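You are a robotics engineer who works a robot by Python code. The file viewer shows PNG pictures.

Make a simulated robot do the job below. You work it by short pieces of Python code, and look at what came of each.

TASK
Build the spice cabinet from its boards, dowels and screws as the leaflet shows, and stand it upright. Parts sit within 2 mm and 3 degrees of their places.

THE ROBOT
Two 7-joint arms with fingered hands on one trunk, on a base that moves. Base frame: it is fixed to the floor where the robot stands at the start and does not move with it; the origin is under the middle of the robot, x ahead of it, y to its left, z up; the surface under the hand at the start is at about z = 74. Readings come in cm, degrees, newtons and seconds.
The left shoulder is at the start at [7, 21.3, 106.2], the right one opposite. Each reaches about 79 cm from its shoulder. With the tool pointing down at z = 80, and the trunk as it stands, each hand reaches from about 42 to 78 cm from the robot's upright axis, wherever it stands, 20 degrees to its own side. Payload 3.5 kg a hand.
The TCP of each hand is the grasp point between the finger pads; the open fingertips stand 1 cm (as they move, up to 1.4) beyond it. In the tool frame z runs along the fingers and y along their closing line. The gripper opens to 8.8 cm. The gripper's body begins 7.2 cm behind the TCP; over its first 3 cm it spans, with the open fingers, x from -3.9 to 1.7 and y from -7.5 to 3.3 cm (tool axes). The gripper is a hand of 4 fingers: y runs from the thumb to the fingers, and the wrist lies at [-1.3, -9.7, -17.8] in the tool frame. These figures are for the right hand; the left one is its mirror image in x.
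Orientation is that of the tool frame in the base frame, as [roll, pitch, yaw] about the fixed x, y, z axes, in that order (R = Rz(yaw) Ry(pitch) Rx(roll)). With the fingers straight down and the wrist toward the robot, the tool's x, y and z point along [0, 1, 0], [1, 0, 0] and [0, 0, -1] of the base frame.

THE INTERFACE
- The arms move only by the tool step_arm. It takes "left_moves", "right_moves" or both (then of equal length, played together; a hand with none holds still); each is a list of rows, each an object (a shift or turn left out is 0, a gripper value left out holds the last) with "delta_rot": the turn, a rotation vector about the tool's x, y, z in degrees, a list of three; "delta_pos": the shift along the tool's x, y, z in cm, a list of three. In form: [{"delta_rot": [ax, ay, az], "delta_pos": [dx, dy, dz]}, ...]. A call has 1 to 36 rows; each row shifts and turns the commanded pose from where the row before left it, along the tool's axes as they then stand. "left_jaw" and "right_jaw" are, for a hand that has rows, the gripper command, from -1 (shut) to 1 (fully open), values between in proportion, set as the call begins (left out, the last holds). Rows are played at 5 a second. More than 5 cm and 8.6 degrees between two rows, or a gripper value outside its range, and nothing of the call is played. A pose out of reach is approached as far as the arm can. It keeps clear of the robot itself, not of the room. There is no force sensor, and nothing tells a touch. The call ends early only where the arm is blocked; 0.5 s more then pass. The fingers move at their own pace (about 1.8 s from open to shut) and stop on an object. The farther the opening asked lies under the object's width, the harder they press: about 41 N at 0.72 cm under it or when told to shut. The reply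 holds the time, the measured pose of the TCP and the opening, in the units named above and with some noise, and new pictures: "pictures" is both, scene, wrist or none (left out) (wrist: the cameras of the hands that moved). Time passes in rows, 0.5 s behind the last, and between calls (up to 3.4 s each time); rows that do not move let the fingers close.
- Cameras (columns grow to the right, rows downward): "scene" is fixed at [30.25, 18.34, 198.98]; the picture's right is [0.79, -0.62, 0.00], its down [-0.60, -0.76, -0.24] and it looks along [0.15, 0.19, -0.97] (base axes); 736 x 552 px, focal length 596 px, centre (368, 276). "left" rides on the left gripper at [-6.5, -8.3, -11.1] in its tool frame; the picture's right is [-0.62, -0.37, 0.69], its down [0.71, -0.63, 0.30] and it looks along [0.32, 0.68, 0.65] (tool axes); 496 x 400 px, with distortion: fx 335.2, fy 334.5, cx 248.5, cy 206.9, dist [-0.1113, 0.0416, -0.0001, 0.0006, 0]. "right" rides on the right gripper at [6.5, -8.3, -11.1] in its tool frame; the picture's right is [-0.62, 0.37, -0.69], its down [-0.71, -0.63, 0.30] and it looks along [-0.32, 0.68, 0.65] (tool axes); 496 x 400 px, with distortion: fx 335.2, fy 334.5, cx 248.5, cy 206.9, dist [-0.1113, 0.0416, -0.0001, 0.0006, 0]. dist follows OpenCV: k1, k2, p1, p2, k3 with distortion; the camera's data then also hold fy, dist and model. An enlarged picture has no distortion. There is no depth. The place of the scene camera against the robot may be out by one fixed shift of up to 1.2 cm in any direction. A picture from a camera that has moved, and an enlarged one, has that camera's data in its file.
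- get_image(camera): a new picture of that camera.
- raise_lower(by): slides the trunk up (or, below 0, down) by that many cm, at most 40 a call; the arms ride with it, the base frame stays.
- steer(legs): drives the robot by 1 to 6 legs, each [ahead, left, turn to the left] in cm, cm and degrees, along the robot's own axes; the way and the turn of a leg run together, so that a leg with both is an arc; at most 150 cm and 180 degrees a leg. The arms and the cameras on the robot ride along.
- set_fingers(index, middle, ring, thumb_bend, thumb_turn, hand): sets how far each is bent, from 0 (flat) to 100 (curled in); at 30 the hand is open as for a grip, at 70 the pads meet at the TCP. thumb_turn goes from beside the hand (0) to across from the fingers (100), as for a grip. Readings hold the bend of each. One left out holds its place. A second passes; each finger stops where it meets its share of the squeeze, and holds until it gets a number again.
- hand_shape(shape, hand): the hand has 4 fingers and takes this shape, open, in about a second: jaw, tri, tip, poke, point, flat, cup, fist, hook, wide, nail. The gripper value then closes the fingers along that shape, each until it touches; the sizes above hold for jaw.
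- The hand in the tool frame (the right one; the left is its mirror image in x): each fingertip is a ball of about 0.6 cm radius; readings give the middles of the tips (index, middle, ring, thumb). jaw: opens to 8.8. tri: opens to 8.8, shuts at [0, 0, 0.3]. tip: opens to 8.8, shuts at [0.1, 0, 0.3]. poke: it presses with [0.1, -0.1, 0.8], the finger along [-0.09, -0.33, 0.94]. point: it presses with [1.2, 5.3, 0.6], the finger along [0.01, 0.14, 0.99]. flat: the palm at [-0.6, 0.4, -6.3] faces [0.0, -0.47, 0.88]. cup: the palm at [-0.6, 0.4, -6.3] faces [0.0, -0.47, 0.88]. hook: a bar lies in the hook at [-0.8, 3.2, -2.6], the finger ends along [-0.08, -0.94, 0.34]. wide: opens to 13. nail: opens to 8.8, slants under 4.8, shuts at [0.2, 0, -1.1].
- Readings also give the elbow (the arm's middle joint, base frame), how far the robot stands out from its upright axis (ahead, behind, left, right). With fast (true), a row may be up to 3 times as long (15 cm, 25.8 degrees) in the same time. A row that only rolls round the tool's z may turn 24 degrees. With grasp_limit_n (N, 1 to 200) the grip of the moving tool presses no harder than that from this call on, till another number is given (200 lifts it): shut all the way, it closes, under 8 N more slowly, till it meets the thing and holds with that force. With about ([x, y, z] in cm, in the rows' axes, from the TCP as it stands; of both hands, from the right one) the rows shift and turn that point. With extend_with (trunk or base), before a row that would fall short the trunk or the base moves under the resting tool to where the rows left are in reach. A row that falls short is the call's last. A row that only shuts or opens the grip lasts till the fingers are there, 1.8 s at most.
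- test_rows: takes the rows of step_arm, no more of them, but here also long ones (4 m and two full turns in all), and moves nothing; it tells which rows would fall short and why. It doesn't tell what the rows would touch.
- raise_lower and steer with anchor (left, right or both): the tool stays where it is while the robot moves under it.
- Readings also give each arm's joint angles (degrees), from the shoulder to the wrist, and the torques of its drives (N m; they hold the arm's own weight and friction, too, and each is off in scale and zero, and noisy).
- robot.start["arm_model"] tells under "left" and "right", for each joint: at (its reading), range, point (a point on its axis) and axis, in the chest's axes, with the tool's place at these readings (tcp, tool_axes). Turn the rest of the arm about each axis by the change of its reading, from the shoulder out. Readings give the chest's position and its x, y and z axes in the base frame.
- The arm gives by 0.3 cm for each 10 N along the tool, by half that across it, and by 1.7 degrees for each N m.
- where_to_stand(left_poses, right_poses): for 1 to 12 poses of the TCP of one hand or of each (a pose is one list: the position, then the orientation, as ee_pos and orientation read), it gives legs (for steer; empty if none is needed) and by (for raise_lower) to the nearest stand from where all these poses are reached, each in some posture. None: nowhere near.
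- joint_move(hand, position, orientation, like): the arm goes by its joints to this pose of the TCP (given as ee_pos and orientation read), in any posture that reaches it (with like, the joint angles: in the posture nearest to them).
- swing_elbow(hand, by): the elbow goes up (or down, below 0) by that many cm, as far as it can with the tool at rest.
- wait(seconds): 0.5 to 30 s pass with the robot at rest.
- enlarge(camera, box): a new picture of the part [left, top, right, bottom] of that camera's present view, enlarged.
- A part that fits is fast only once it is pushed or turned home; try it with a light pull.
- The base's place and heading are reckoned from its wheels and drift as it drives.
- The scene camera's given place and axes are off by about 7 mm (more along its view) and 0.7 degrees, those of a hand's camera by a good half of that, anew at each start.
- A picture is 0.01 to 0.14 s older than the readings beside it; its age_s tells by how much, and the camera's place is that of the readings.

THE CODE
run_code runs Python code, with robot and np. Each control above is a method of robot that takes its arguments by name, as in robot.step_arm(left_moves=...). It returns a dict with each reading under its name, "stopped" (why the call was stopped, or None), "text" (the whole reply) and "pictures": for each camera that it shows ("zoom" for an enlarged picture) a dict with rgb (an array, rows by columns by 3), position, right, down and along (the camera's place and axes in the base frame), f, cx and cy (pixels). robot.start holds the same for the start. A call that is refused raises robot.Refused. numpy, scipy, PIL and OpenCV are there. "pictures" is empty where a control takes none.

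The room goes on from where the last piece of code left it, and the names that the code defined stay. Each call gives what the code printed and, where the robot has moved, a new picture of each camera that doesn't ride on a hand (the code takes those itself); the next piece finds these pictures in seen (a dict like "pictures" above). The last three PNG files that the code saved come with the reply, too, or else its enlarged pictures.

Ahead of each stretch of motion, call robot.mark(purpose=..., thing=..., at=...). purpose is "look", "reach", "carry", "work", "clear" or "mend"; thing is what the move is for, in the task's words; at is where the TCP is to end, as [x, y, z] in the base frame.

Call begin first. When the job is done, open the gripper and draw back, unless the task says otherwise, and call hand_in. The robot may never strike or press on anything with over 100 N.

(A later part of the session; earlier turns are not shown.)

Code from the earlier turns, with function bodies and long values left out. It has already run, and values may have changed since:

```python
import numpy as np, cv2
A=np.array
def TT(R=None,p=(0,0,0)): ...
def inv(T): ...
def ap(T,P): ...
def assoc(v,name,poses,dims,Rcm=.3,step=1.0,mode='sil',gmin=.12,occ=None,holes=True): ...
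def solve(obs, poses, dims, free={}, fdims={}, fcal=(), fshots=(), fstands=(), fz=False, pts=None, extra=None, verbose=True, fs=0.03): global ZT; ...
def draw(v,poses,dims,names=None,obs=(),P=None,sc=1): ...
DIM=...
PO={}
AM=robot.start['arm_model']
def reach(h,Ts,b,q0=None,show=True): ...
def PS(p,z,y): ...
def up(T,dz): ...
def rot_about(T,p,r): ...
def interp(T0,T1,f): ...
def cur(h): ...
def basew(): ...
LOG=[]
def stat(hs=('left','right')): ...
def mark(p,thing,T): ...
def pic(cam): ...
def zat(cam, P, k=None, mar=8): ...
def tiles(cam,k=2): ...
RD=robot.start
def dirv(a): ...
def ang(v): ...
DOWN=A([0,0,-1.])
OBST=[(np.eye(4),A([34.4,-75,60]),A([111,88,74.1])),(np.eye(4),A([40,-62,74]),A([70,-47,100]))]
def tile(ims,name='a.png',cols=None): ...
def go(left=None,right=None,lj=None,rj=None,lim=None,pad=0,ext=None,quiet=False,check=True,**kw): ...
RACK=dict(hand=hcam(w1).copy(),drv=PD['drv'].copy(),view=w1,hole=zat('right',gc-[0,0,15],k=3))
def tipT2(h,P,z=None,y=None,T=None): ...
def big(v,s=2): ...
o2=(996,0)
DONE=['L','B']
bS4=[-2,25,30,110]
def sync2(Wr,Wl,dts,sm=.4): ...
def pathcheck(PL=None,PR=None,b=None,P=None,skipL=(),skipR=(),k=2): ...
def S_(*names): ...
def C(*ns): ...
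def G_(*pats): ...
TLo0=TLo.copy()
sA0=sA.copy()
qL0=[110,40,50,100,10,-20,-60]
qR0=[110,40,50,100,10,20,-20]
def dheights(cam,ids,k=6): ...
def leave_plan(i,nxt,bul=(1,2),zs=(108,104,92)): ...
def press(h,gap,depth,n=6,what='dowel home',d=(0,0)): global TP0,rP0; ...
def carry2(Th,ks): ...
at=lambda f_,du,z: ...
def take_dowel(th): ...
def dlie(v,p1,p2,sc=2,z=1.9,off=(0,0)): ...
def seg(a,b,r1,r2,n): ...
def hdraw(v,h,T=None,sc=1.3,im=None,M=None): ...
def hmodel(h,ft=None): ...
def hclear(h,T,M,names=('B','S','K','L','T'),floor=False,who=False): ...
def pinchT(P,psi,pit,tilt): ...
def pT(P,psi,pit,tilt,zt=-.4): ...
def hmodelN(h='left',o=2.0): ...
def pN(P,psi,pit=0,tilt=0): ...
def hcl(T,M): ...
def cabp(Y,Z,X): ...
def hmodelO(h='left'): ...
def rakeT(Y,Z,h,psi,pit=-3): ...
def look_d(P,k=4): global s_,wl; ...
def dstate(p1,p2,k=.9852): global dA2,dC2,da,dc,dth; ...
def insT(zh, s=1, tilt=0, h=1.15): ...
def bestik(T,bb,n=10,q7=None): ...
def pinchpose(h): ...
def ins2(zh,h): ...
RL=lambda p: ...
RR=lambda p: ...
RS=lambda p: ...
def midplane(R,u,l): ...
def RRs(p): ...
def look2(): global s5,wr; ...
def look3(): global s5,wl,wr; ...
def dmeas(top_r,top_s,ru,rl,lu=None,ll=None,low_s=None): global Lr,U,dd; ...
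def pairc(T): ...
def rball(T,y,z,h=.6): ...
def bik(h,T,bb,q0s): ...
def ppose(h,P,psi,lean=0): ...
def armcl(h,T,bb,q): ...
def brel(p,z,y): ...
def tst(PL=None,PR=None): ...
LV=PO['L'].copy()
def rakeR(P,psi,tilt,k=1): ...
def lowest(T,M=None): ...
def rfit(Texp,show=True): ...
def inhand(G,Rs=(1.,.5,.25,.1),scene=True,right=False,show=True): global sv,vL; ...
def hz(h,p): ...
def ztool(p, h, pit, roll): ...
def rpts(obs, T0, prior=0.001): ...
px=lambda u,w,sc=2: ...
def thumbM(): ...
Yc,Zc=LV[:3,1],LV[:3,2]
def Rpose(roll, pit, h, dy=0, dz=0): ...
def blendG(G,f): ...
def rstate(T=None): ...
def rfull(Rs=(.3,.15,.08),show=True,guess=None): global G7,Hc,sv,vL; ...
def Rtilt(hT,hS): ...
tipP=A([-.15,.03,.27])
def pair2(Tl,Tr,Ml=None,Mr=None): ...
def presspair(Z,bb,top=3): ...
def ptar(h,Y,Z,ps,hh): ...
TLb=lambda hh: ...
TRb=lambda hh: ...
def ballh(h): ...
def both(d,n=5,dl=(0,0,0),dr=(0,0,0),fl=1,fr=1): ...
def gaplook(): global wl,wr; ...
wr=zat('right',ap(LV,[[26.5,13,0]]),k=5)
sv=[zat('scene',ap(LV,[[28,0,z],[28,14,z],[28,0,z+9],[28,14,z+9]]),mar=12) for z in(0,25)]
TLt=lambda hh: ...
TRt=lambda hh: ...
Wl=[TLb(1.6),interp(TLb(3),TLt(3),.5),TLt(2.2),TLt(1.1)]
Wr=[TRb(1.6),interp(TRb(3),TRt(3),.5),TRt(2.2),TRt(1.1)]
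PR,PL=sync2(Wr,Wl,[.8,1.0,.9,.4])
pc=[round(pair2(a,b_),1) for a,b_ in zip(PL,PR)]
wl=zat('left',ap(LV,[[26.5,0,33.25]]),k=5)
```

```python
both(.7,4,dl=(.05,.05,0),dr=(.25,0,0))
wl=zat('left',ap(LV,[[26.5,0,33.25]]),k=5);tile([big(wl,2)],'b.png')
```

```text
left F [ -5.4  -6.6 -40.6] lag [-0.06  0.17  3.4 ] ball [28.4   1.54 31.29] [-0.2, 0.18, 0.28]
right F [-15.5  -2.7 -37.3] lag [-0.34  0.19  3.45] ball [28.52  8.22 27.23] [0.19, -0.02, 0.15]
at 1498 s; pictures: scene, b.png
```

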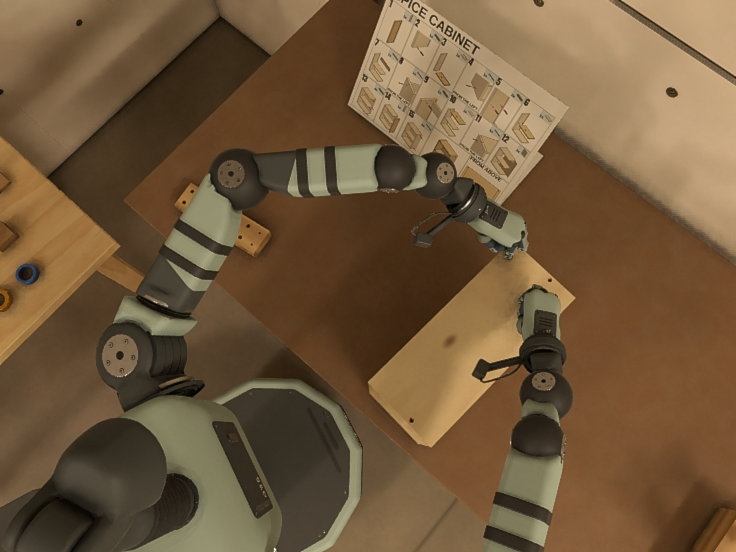

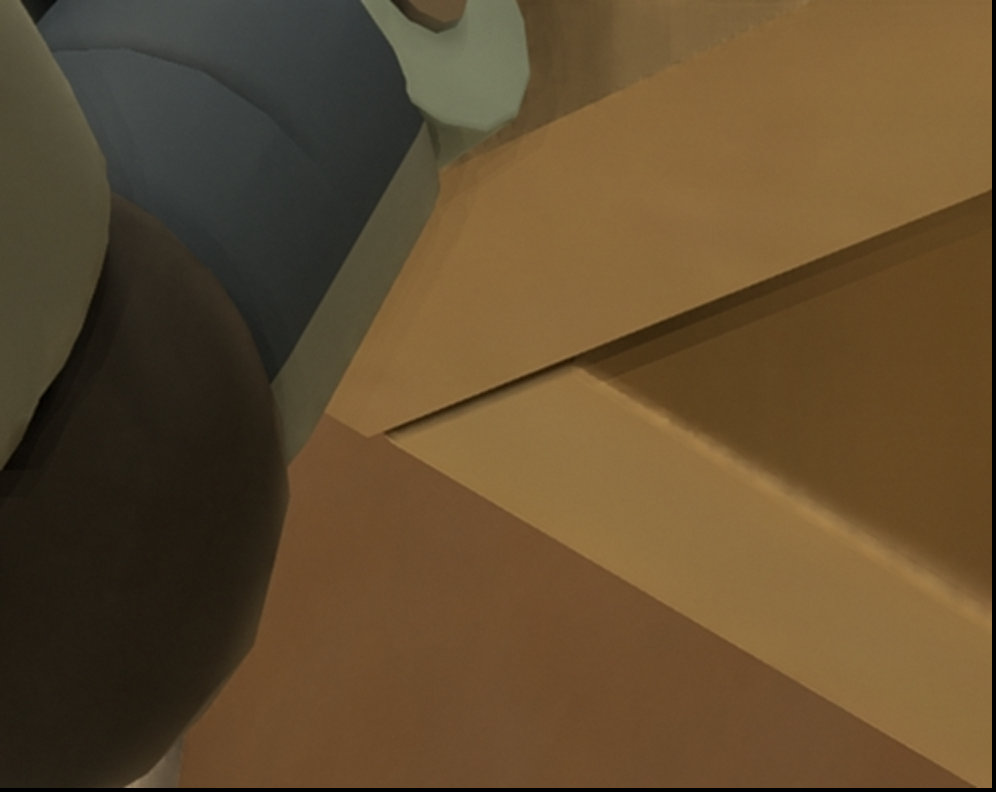

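```python
both(.12,3)
wl=zat('left',ap(LV,[[26.5,0,33.25]]),k=5);tile([big(wl,2)],'b.png')
S_('screw_plan','drv_yaw','drv_fit','drv_fit6','greenfit','drvmeas','tip_on_ray','set_tip','headoff','seat','scrmeas','dl2','wrench','blk_look','both_press','alignM')
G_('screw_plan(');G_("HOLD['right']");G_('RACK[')
```

```text
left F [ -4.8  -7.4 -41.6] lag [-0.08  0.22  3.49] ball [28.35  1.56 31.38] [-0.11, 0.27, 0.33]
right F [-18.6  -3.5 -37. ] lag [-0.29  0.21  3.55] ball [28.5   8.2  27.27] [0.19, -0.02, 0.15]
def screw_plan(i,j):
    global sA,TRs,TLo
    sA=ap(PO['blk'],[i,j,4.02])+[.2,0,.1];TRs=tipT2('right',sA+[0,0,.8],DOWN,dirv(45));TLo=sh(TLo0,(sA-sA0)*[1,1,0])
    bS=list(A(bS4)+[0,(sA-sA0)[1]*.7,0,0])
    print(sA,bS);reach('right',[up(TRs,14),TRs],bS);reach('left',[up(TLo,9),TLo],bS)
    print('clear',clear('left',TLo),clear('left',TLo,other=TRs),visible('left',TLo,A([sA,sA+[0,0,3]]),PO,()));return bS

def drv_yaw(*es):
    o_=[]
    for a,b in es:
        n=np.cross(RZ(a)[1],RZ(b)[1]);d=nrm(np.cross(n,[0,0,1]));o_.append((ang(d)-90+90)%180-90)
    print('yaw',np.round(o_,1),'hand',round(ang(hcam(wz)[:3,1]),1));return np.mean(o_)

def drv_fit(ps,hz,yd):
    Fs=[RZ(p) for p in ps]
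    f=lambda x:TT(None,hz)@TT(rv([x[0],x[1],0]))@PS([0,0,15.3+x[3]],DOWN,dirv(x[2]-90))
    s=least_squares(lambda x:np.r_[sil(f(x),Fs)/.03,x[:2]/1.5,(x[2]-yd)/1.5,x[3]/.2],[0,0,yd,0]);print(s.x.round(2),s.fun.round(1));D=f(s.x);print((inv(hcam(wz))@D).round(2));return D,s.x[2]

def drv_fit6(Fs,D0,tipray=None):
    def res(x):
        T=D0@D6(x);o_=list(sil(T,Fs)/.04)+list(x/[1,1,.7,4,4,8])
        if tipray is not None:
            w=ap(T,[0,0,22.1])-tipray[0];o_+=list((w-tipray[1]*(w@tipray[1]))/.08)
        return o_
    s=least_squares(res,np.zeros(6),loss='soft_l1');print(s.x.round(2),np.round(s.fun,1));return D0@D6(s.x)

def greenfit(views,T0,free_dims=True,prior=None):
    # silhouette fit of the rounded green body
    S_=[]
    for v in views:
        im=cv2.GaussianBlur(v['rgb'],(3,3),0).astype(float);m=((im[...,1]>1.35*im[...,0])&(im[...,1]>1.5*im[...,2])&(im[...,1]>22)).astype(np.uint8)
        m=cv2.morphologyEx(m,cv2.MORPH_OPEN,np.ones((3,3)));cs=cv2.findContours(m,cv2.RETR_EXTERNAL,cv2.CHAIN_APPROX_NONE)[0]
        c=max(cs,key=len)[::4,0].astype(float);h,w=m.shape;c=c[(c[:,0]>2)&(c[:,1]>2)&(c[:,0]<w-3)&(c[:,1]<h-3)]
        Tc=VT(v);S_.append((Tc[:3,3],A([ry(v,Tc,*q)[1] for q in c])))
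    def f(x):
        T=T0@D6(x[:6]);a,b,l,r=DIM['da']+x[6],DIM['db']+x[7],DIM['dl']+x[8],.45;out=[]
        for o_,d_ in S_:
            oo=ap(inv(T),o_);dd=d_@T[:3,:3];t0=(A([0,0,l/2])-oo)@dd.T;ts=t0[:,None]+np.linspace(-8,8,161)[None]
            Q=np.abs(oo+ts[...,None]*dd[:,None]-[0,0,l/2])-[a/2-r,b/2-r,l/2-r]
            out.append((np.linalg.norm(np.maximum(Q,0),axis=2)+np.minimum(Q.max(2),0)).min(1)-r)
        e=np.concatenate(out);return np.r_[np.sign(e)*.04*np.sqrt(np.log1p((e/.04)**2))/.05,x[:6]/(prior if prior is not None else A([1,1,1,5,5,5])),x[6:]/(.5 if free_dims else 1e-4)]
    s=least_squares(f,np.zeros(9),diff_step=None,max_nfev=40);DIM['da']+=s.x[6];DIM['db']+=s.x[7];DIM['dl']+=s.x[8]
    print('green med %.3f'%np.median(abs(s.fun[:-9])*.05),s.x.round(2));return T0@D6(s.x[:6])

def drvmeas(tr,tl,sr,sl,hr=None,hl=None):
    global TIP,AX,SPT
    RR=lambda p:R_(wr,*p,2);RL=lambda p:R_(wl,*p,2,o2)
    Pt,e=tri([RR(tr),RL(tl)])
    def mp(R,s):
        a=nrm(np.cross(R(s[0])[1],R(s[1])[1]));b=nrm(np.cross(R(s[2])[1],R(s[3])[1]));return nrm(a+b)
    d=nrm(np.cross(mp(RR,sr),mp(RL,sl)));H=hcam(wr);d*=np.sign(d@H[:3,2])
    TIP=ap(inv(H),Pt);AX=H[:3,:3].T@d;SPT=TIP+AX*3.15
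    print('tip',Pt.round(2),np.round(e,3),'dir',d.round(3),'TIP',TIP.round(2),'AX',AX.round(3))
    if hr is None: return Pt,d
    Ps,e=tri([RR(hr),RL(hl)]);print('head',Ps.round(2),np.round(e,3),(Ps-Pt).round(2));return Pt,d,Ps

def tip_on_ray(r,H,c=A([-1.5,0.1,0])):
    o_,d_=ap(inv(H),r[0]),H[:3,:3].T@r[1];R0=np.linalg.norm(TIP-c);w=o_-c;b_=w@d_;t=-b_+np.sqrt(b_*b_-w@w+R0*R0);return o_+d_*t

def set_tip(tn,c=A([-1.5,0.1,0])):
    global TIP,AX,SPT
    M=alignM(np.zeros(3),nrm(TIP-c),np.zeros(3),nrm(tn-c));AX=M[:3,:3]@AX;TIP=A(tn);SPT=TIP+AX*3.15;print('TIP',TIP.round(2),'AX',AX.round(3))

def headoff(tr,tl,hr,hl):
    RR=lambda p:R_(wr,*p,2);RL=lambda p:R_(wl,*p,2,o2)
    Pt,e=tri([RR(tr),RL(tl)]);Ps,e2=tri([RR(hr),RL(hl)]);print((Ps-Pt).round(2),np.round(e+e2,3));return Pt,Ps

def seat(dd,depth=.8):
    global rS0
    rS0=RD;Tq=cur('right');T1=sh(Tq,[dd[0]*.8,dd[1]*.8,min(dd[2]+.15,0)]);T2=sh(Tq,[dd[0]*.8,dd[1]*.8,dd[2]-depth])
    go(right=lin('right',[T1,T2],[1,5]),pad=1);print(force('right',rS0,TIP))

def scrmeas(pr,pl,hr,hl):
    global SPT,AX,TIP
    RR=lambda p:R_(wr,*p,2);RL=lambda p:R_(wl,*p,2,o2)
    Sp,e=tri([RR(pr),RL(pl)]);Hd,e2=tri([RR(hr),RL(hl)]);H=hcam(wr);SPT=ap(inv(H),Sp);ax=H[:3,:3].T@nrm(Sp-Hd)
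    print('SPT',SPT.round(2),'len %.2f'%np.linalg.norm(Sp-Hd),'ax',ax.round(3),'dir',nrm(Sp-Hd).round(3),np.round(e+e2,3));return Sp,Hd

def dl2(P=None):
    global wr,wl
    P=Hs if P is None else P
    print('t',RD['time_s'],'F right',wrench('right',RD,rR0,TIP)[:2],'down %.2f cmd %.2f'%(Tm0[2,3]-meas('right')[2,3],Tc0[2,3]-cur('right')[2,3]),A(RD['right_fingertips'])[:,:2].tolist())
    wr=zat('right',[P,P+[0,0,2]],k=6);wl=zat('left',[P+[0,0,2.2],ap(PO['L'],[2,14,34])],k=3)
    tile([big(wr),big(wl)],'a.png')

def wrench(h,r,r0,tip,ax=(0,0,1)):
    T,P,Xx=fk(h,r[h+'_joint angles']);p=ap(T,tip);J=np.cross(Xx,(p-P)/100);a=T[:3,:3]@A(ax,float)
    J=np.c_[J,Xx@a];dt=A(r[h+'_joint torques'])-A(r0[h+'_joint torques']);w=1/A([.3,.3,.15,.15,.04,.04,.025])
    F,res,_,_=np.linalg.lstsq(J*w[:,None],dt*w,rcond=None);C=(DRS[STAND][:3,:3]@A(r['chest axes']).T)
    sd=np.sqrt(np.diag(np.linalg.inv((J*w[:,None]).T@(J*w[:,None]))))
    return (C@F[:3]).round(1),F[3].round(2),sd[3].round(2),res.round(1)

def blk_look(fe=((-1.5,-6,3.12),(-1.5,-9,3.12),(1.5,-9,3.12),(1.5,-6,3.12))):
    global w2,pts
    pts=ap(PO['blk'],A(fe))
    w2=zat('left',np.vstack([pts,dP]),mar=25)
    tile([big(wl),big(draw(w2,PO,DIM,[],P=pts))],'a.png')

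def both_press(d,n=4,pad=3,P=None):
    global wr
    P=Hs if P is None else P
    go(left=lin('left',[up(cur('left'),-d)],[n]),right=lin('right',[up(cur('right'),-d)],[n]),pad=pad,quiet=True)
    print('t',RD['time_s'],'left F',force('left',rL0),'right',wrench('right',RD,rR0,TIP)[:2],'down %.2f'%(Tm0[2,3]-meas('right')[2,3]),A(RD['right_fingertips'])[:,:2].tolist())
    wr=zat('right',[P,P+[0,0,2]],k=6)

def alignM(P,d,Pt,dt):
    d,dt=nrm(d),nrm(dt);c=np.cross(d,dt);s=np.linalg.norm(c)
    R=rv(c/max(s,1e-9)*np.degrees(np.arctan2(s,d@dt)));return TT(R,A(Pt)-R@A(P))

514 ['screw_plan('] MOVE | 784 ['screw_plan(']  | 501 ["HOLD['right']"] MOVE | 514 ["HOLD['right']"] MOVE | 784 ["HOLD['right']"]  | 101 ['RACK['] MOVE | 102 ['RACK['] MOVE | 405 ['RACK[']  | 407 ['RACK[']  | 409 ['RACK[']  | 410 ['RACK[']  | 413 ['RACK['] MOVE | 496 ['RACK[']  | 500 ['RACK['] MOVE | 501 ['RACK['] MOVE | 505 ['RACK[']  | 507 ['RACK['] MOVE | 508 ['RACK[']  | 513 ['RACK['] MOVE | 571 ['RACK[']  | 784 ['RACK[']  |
at 1499 s; pictures: scene, b.png
```

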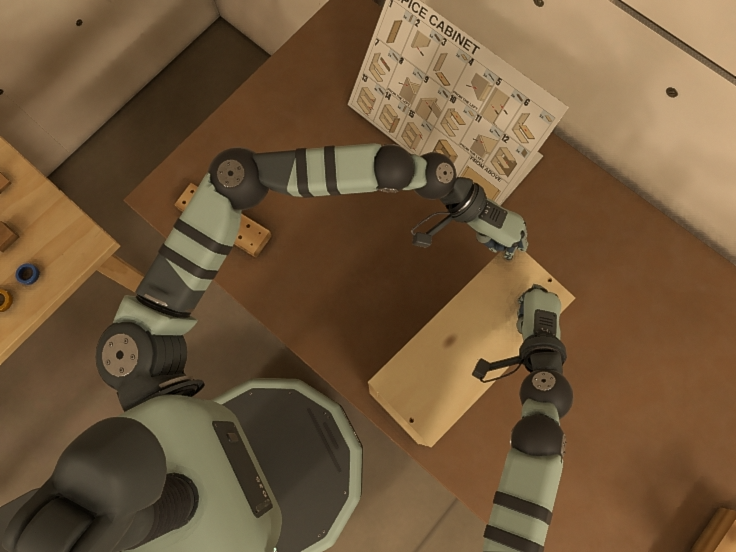

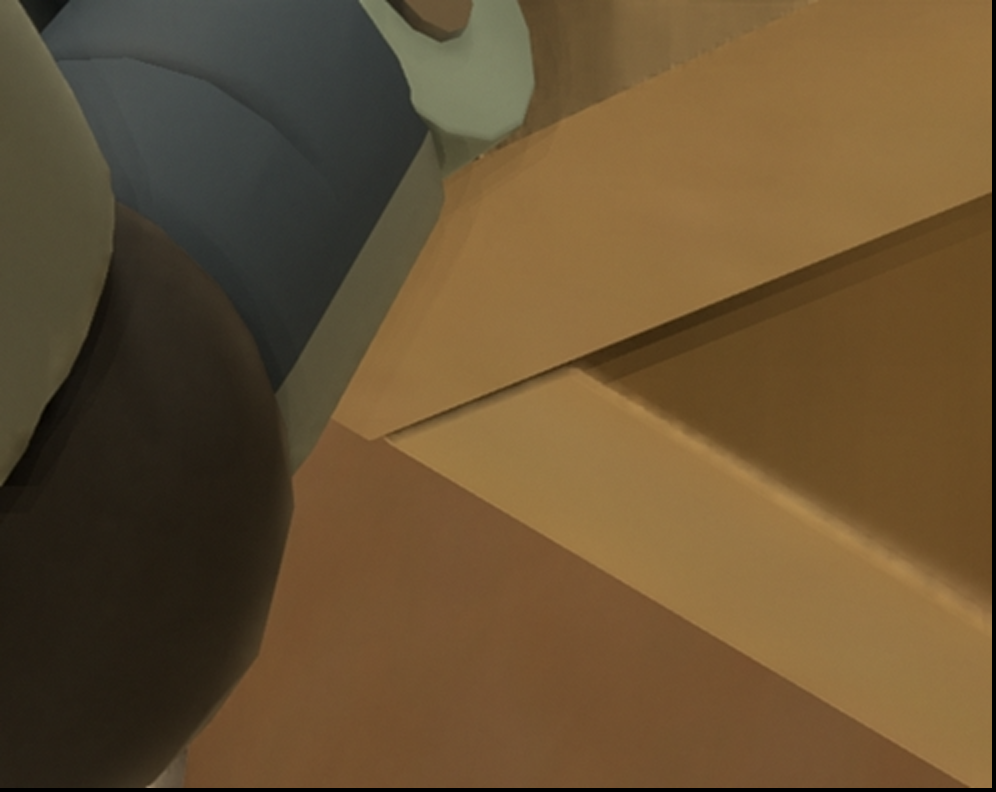

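```python
S_('TLt','TRt','go','plan','tst','screw_plan','pre_drive','drive','lift','hfit','mark')
print(cur('left').round(2)); print(cur('right').round(2)); print(basew())
```

```text
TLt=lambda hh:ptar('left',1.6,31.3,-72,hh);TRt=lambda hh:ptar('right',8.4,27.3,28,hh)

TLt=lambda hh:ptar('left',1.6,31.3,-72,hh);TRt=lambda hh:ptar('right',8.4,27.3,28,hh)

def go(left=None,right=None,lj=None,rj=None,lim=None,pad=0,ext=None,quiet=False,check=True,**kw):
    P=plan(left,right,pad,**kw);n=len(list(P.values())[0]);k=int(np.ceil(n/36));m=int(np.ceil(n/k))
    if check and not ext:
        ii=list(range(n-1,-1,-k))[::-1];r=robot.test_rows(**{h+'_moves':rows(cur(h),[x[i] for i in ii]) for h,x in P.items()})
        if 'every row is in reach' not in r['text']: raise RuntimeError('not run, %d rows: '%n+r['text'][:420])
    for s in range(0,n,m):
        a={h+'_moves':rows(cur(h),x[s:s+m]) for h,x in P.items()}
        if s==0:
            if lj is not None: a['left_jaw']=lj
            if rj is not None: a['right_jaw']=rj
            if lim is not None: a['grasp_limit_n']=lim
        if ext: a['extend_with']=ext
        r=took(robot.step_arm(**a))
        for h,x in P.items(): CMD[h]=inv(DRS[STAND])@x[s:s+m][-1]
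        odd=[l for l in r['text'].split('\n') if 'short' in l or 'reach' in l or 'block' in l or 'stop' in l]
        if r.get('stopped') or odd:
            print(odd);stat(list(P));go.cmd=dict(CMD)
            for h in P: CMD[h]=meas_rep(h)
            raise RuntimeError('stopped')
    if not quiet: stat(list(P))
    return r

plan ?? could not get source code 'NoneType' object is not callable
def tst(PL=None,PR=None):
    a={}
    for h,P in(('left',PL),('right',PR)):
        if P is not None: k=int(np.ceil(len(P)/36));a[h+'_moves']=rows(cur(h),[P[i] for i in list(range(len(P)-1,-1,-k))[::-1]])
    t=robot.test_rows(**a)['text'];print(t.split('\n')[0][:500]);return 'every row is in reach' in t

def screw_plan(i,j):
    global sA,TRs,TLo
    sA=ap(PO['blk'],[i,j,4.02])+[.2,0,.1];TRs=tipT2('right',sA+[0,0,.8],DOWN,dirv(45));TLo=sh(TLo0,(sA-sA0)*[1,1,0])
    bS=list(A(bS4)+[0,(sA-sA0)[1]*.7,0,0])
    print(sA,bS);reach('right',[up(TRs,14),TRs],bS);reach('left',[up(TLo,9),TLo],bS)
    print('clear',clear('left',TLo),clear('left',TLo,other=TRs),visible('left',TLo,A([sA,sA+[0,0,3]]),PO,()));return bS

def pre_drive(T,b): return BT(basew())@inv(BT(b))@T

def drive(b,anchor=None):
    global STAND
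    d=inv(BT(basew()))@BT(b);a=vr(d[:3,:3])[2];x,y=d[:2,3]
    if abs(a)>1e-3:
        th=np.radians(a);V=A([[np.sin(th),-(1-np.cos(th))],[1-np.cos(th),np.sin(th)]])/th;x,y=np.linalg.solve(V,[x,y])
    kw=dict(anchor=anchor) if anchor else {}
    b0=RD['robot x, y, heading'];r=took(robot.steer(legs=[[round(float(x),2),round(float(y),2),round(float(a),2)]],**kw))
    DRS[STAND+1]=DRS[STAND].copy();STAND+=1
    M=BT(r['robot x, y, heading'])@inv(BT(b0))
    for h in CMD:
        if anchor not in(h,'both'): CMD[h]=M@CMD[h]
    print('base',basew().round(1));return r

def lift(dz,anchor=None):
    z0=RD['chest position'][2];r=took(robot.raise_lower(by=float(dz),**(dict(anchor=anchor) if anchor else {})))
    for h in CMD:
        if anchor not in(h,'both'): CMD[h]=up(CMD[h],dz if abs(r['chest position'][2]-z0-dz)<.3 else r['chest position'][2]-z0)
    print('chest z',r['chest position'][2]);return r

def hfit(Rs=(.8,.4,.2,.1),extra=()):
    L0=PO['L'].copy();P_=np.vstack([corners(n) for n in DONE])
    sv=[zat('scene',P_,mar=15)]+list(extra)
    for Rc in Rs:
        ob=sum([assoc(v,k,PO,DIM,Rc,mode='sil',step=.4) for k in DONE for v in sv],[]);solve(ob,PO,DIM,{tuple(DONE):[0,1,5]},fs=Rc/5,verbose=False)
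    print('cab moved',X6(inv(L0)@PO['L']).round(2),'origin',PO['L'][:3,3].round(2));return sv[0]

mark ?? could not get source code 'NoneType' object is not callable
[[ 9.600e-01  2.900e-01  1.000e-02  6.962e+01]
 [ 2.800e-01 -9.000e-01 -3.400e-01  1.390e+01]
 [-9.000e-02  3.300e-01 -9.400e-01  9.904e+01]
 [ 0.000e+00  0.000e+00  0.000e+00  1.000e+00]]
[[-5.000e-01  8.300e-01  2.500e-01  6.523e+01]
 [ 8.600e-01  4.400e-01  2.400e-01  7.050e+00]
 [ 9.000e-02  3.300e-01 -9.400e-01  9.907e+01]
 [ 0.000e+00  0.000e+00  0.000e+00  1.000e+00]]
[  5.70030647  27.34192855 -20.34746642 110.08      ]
at 1499 s; pictures: none, as the robot has not moved
```

```python
S_('drvmeas','headoff','seat','scrmeas','set_tip','tip_on_ray','tipT2','moveM','rel_to','alignM','reach','bik','wrench','force','relocate','sync_cmd','pathcheck','drivecheck','worldclear','clear','visible','zat','tri','R_','grip','jaw','lin','sync2')
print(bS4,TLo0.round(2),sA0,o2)
```

```text
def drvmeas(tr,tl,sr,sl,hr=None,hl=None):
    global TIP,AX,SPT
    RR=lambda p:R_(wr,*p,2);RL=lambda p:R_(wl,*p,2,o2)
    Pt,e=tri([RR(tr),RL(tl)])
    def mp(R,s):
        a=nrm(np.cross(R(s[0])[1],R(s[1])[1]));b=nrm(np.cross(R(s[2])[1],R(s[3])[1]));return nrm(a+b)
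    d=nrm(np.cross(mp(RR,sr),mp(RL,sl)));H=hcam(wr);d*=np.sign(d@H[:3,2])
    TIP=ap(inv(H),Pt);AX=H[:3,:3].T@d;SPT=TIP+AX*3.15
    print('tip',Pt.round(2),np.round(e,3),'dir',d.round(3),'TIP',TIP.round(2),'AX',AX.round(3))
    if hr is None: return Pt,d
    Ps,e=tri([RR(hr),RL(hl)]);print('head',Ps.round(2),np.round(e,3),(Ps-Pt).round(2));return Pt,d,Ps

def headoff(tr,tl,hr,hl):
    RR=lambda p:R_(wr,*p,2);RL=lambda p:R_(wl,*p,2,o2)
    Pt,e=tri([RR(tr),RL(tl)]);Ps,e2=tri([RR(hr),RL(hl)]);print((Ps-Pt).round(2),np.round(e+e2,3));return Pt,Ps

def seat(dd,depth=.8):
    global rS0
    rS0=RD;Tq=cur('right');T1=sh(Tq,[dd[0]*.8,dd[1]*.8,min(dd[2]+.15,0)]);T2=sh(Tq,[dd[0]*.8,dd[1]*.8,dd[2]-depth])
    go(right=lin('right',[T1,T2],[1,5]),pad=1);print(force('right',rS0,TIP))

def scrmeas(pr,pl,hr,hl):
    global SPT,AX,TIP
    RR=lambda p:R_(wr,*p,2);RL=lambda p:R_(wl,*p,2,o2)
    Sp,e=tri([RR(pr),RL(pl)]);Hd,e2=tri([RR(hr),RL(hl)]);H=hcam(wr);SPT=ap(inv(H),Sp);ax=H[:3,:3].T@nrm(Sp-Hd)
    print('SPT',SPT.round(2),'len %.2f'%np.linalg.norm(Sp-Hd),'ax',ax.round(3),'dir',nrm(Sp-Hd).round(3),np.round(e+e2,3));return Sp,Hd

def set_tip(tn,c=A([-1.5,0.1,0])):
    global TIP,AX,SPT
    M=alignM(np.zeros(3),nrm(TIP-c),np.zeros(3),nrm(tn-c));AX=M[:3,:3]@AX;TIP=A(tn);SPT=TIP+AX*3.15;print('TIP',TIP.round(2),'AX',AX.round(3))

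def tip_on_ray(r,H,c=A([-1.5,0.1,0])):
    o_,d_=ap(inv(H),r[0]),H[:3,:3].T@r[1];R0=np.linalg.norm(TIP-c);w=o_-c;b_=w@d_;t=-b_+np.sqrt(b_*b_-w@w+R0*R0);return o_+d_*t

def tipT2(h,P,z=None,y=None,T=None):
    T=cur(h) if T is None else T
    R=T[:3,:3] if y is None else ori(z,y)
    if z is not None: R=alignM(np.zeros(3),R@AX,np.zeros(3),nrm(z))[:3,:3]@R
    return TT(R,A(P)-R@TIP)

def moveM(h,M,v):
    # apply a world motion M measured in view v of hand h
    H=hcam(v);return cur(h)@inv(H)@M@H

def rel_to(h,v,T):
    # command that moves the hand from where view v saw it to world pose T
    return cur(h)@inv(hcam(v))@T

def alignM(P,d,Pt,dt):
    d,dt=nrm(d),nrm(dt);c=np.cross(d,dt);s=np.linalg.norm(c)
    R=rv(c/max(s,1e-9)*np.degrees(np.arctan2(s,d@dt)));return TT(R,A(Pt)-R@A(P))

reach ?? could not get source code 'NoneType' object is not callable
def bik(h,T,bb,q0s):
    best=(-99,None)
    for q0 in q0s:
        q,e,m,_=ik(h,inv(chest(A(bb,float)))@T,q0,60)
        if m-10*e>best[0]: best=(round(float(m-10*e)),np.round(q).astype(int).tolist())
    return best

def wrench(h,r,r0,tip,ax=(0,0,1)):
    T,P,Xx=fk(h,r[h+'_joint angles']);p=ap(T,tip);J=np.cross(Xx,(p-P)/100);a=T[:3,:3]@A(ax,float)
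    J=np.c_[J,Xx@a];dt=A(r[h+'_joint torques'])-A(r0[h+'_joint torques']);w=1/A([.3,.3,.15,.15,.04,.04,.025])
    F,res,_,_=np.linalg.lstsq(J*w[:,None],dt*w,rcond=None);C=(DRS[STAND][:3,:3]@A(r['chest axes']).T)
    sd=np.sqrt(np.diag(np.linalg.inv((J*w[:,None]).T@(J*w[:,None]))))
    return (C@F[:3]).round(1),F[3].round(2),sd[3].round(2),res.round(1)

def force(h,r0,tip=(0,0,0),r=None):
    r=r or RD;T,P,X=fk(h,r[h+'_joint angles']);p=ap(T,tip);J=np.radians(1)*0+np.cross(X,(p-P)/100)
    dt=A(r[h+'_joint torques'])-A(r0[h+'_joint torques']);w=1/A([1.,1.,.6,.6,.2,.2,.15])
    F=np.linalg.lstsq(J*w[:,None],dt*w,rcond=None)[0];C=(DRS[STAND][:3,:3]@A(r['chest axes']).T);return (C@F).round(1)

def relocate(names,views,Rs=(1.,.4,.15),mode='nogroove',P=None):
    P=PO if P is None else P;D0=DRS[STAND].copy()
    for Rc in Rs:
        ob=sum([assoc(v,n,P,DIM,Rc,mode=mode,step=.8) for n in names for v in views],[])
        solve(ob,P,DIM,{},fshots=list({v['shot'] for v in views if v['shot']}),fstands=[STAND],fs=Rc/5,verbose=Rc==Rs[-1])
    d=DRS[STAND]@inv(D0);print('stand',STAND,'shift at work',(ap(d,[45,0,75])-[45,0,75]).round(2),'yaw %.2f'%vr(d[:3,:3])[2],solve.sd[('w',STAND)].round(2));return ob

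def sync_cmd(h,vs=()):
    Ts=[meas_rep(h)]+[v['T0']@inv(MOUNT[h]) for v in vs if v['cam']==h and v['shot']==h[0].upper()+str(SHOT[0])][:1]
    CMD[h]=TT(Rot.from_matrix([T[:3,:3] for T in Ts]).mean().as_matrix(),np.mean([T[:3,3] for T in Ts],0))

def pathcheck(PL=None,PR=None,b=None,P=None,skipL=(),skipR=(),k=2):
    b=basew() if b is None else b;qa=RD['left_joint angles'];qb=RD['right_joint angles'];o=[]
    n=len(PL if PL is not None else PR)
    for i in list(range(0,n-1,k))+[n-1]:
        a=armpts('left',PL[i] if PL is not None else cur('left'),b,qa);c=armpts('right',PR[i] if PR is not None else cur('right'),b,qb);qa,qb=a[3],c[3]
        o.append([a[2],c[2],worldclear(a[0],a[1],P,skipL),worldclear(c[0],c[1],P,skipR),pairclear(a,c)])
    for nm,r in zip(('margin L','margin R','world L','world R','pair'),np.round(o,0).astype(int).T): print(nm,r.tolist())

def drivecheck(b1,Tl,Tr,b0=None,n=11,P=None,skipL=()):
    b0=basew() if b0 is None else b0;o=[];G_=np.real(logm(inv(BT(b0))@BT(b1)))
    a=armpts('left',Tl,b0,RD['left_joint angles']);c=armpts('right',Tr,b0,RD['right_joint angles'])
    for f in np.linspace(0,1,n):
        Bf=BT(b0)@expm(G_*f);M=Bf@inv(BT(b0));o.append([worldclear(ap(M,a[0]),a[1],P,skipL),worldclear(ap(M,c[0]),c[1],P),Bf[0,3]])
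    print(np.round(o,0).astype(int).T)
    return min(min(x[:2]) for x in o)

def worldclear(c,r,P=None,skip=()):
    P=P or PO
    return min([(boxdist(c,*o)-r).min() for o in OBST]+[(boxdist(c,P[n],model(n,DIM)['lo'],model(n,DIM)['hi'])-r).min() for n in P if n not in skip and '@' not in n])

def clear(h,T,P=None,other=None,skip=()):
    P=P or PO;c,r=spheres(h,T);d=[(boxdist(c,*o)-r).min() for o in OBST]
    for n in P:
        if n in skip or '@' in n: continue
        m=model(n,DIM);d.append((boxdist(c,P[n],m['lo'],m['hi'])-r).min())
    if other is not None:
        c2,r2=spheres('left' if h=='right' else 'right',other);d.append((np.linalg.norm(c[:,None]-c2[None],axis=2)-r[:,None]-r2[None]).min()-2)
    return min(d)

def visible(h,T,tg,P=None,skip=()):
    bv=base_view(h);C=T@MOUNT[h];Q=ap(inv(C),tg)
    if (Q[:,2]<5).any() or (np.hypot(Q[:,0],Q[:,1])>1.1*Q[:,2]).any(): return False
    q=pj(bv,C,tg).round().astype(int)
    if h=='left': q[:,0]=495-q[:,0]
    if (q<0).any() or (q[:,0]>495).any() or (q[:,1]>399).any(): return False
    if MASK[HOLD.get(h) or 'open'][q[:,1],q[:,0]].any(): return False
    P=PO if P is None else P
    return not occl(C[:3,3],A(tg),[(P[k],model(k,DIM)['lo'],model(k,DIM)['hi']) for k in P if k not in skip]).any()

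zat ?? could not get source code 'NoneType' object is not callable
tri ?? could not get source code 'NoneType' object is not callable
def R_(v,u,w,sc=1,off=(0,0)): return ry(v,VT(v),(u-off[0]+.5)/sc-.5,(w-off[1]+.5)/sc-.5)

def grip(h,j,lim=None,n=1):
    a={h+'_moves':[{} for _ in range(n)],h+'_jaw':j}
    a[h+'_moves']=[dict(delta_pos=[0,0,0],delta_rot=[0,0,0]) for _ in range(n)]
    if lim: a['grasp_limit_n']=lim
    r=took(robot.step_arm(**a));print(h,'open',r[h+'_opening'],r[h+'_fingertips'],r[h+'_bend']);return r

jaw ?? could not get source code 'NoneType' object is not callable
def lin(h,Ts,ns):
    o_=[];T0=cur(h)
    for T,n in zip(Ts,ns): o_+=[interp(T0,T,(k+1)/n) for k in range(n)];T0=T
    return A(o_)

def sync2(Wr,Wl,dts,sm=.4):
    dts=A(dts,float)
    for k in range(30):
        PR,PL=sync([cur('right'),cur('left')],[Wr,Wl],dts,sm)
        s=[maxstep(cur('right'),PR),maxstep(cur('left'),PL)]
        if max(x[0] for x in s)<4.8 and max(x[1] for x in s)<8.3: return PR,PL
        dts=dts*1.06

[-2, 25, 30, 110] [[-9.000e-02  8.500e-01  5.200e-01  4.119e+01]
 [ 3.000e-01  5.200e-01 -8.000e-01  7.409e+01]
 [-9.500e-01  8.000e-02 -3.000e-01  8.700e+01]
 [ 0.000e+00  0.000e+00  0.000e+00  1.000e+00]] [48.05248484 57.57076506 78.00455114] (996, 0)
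at 1499 s; pictures: none, as the robot has not moved
```

```python
PO['R']=PO['L'].copy()
if 'R' not in DONE: DONE.append('R')
s=pic('scene');tile([draw(s,PO,DIM,DONE+['blk'],sc=2)],'a.png')
print(DIM);print(list(PO.keys()))
for o_ in OBST: print(o_[0][:3,3].round(1),o_[0][:3,0].round(2),o_[1],o_[2])
print(robot.start.keys());print(robot.start['text'][:3000])
```

```text
{'t': 1.5, 'D': 14.0, 'H': 34.0, 'W': 25.0, 'g0': 12.85, 'g1': 13.25, 'yd': 3.5, 'yd2': 3.5, 'ys': 9.0, 'ys2': 9.0, 'y1': 3.0, 'y2': 10.1, 'zs': 15.75, 'yr': 11.95, 'zr': 29.8, 's0': 0.47, 's1': 12.63, 'rw': np.float64(4.985629685039487), 'kw': 26.0, 'kh': 32.0, 'kt': 0.3, 'bw': np.float64(6.218496959241859), 'bl': np.float64(21.062302097273978), 'bh': np.float64(3.0581653214331164), 'da': np.float64(3.928292603647894), 'db': np.float64(4.00698301484704), 'dl': np.float64(10.604428636857815), 'rt': np.float64(1.344494679101895)}
['L', 'R', 'B', 'T', 'S', 'Ra', 'K', 'blk']
[0. 0. 0.] [1. 0. 0.] [ 34.4 -75.   60. ] [111.   88.   74.1]
[0. 0. 0.] [1. 0. 0.] [ 46. -57.  74.] [ 68.  -46.5  81.5]
[85. 23. 74.] [0.54 0.   0.84] [ 0.   0.  -0.3] [29.5 41.7  0.3]
[0. 0. 0.] [1. 0. 0.] [-60.  80.  60.] [ 26.7 160.   79. ]
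[0. 0. 0.] [1. 0. 0.] [ 50.3 -54.   81. ] [ 63.5 -48.7  98. ]
dict_keys(['stopped', 'text', 'time_s', 'left_ee_pos', 'left_orientation', 'left_opening', 'left_shape', 'left_bend', 'left_fingertips', 'left_joint angles', 'left_joint torques', 'left_elbow', 'right_ee_pos', 'right_orientation', 'right_opening', 'right_shape', 'right_bend', 'right_fingertips', 'right_joint angles', 'right_joint torques', 'right_elbow', 'trunk travel left (down, up)', 'robot x, y, heading', 'stands out', 'chest position', 'chest axes', 'pictures', 'arm_model'])
time_s: 0.0
left_ee_pos: [35.55, 43.79, 104.37]
left_orientation: [-179.9, 0.0, 90.0]
left_opening: 8.76
left_shape: jaw
left_bend: [30.0, 30.0, 30.0, 30.0, 97.0]
left_fingertips: [[-0.5, 4.94, 0.17], [0.9, 4.99, 0.4], [2.28, 5.06, 0.01], [-0.03, -4.99, 0.08]]
left_joint angles: [167.1, -1.0, -70.8, 118.7, -54.4, -26.6, -29.4]
left_joint torques: [5.48, -5.02, -1.35, -4.86, -0.42, 0.39, 0.03]
left_elbow: [14.74, 23.55, 134.8]
right_ee_pos: [46.27, 7.38, 115.04]
right_orientation: [180.0, 0.1, 90.0]
right_opening: 8.76
right_shape: jaw
right_bend: [30.0, 30.0, 30.0, 30.0, 97.0]
right_fingertips: [[0.53, 4.86, 0.2], [-0.85, 5.0, 0.25], [-2.34, 5.03, -0.06], [0.02, -4.97, 0.11]]
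right_joint angles: [160.7, -11.9, 59.7, 72.7, 63.2, -42.2, -4.2]
right_joint torques: [6.25, 7.0, 0.91, -6.43, -0.01, 0.61, 0.01]
right_elbow: [17.58, -12.82, 132.33]
trunk travel left (down, up): [-62.5, 21.5]
robot x, y, heading: [-0.21, -0.17, -0.2]
stands out: [52.7, 26.5, 49.9, 27.4]
chest position: [0.32, 0.14, 106.1]
chest axes: [[1.0, 0.0, -0.002], [0.0, 1.0, -0.0015], [0.002, 0.0015, 1.0]]
at 1499 s; pictures: a.png
```

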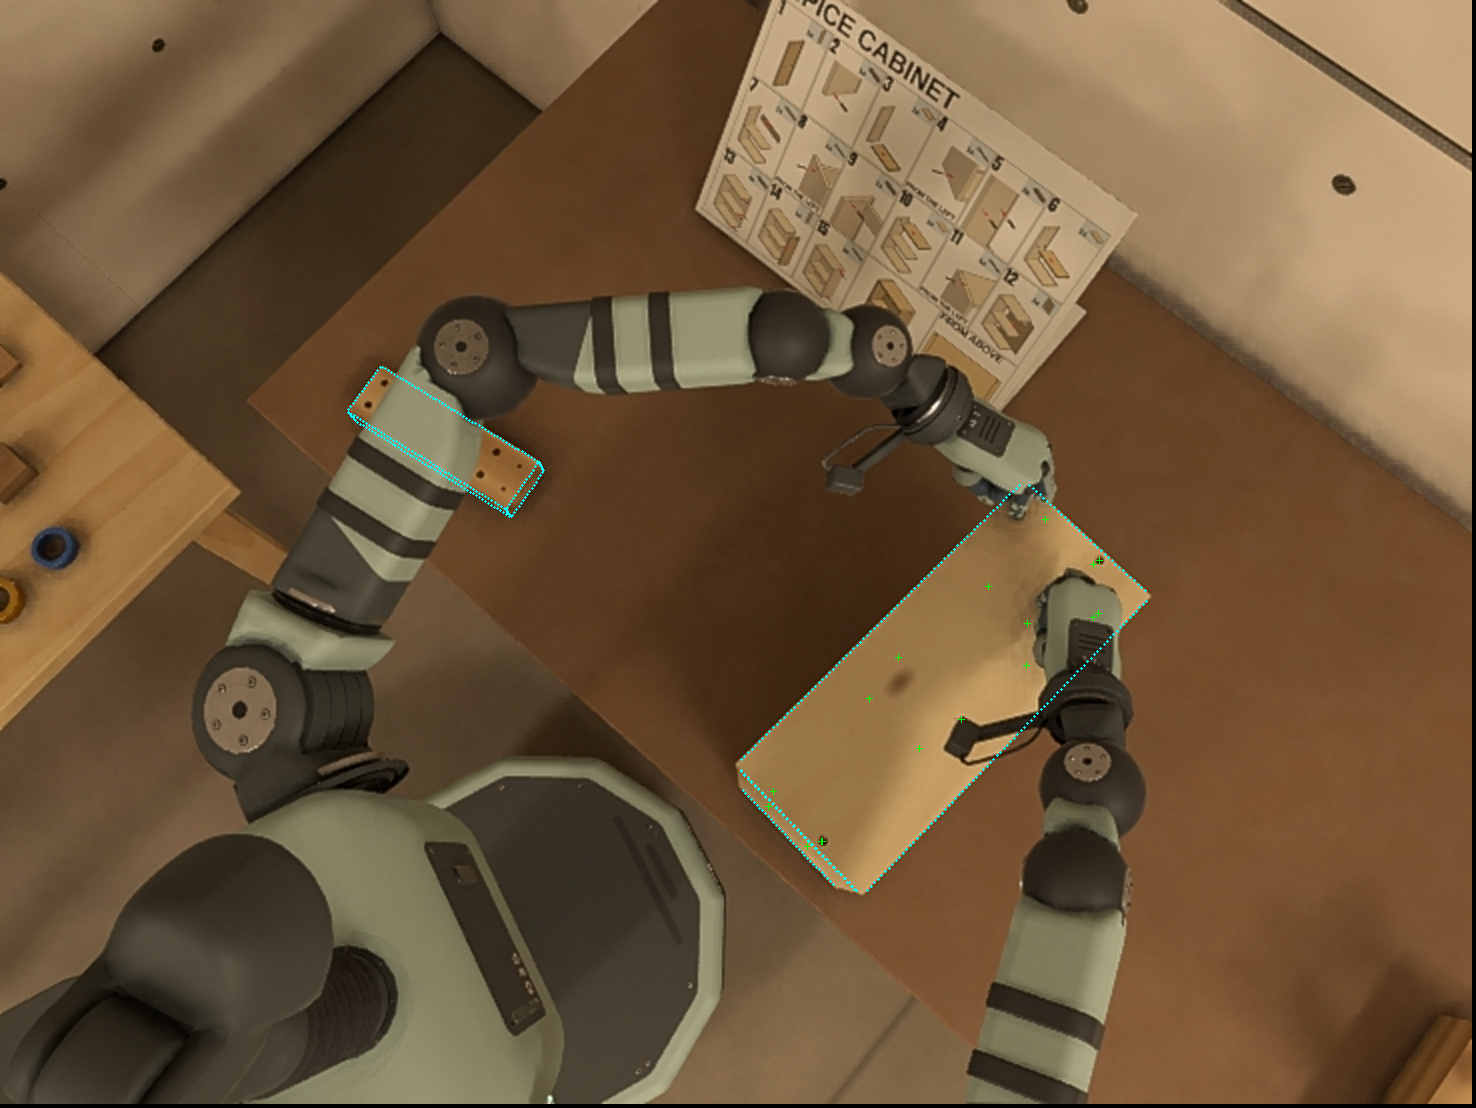

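```python
np.set_printoptions(suppress=True,linewidth=200)
LV=PO['L'].copy();Yc,Zc=LV[:3,1],LV[:3,2]
HO={'B':ap(LV,[28,9,.75]),'T':ap(LV,[28,9,33.25]),'Ra':ap(LV,[28,11.95,29.8])};print({k:v.round(2) for k,v in HO.items()})
print(RACK['now'].round(2),ang(RACK['now'][:3,0]));print(RD['right_joint angles'],RD['left_joint angles'],qL0,qR0)
print(AM['right']['range'])
Dn=RACK['now'];yd=ang(Dn[:3,0])+90;print(yd)
Tg=PS([52.68,-51.25,91.75],DOWN,dirv(-32))@TT(None,[.5,0,0])
for b in([2,5,0],[4,8,-10],[5,10,-20],[6,14,-20],[8,14,-25],[8,18,-30],[10,18,-30],[4,4,-10],[5,5,-20]):
    b=b+[110];print(b,round(reach('right',[up(Tg,16),up(Tg,7),Tg],b,RD['right_joint angles'],show=False)),bik('right',Tg,b,[RD['right_joint angles']]))
for k in LOG:
    if k['right_shape']=='jaw' and 3.0<k['right_opening']<4.3 and k['right_ee_pos'][2]>115 and abs(abs(k['right_orientation'][0])-180)<8: print(round(k['time_s']),k['right_ee_pos'],k['right_joint angles'],k['left_ee_pos'],k['left_orientation'],k['left_joint angles'])
```

```text
{'B': array([ 38.37,   8.88, 101.98]), 'T': array([ 70.75,   6.15, 101.98]), 'Ra': array([ 67.07,   3.5 , 101.98])}
[[  0.85  -0.53  -0.01  52.65]
 [ -0.53  -0.85   0.02 -51.33]
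 [ -0.02  -0.01  -1.    96.75]
 [  0.     0.     0.     1.  ]] -32.21373985610023
[113.6, 23.9, 65.6, 79.1, 18.6, -12.2, -63.8] [106.4, 35.9, 77.4, 70.8, 29.8, -26.4, -84.8] [110, 40, 50, 100, 10, -20, -60] [110, 40, 50, 100, 10, 20, -20]
[[-66.0, 170.0], [-23.0, 147.0], [-147.0, 147.0], [2.0, 144.0], [-84.0, 84.0], [-115.0, 115.0], [-172.0, 172.0]]
57.78626014389977
[2, 5, 0, 110] 14 (24, [130, 74, 50, 81, 60, 12, -56])
[4, 8, -10, 110] 24 (34, [123, 59, 47, 73, 50, 2, -53])
[5, 10, -20, 110] 34 (41, [115, 41, 45, 60, 43, -9, -51])
[6, 14, -20, 110] 31 (44, [113, 40, 43, 51, 40, -16, -55])
[8, 14, -25, 110] 32 (45, [112, 35, 44, 51, 39, -16, -54])
[8, 18, -30, 110] -13 (21, [101, 18, 7, 23, 0, -42, -18])
[10, 18, -30, 110] 6 (32, [106, 24, 29, 34, 24, -33, -45])
[4, 4, -10, 110] 22 (32, [125, 58, 46, 82, 52, 6, -46])
[5, 5, -20, 110] 30 (38, [119, 41, 46, 73, 46, -1, -43])
at 1499 s; pictures: none, as the robot has not moved
```

```python
import time
TIP=A([-.5,0,17.2]);AX=A([0,0,1.]);SPT=TIP+AX*3.15
def drvposes(Hs,yd,side=180):
    Tr=tipT2('right',Hs,DOWN,dirv(yd))
    GL=PS(Hs+[0,0,22.1-7.6],dirv(yd-side),dirv(yd-side+90))@TT(None,[0,0,-.6])
    return Tr,GL
qR=[125,45,50,75,45,0,-50];qLs=[[106,36,77,71,30,-26,-85],[56,36,92,75,-71,-64,-61],[110,40,-50,80,-40,-20,20],[90,40,0,80,0,0,0]]
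t0=time.time()
for k in LOG:
    if 4.4>k['left_opening']>3.3 and 4.4>k['right_opening']>3.0 and k['left_shape']=='jaw' and k['right_shape']=='jaw': print(round(k['time_s']),k['right_ee_pos'],k['right_joint angles'],k['left_ee_pos'],k['left_joint angles'])
Tr,GL=drvposes(A([73,22,100.5]),58)
print(bik('right',Tr,[14.6,13,6,110],[qR]),[bik('left',GL,[14.6,13,6,110],[q]) for q in qLs],time.time()-t0)
print(AM['left']['range'])
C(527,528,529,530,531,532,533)
```

```text
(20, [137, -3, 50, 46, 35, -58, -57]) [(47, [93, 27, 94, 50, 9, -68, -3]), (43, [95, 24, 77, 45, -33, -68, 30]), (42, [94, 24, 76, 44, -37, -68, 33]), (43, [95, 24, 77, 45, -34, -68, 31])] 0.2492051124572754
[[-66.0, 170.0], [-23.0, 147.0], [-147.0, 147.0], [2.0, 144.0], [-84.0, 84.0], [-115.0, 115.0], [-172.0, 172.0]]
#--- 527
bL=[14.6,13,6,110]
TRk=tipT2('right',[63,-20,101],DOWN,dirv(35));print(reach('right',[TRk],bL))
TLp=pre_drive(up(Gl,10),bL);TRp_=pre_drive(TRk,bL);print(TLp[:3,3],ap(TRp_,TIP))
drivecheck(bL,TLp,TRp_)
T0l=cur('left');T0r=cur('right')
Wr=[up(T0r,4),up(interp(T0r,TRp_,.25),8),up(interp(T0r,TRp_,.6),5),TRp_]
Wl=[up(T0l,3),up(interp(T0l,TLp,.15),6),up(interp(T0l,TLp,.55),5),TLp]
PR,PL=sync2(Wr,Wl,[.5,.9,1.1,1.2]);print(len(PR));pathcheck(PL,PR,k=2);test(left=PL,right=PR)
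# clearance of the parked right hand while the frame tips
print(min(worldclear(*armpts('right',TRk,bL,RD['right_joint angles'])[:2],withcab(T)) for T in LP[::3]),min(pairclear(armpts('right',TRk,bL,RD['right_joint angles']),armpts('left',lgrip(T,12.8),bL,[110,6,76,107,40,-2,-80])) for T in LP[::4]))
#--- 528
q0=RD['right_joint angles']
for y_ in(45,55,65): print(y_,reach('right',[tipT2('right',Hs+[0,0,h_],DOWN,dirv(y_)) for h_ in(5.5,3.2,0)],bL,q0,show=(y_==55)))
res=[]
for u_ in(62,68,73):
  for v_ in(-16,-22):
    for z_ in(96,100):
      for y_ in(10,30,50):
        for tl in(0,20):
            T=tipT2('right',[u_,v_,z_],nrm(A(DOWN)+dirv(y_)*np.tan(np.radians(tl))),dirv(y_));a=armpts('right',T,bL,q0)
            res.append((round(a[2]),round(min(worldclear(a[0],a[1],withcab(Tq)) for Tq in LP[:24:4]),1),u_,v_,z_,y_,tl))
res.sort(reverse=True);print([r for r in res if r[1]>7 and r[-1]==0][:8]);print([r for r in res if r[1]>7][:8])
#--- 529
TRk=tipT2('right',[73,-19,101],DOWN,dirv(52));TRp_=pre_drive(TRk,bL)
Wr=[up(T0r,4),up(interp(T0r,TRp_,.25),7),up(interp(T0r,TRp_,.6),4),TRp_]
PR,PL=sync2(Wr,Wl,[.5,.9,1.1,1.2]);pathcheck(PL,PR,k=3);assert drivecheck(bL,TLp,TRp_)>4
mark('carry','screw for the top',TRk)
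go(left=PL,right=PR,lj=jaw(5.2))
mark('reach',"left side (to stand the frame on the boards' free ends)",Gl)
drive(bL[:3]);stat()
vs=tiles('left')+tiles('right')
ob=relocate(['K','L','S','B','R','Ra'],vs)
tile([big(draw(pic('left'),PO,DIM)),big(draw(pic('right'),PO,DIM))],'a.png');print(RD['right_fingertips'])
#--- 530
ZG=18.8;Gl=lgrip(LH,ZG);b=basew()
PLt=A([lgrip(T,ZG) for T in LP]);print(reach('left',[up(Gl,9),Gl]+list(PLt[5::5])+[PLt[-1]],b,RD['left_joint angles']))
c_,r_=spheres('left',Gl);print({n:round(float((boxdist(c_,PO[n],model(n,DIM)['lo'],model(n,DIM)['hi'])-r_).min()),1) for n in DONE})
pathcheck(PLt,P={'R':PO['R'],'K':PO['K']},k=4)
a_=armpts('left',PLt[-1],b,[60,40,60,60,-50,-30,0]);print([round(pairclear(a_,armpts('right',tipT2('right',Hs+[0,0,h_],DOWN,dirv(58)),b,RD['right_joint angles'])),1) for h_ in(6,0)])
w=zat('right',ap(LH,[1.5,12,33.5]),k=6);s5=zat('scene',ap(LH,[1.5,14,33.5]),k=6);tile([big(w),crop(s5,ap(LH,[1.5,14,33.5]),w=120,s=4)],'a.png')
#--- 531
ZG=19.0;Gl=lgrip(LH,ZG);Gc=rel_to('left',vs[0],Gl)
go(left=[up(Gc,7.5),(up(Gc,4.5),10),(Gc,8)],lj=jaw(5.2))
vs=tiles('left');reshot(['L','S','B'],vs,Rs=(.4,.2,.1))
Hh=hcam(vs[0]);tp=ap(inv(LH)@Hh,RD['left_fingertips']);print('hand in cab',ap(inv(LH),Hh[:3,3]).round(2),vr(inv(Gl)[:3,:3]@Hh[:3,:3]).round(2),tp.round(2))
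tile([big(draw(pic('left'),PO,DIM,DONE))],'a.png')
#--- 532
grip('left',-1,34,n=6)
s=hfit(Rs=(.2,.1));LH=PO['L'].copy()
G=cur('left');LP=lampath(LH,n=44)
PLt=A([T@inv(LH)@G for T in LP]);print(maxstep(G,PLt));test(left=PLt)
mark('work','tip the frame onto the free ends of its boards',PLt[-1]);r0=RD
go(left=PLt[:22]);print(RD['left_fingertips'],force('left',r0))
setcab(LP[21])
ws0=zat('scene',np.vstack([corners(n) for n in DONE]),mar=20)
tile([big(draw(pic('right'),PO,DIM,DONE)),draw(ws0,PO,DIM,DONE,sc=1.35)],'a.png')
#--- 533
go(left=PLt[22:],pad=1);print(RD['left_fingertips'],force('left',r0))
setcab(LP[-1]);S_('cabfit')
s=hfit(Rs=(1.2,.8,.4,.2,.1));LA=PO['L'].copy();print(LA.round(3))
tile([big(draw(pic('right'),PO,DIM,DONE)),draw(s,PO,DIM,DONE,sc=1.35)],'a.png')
at 1499 s; pictures: none, as the robot has not moved
```

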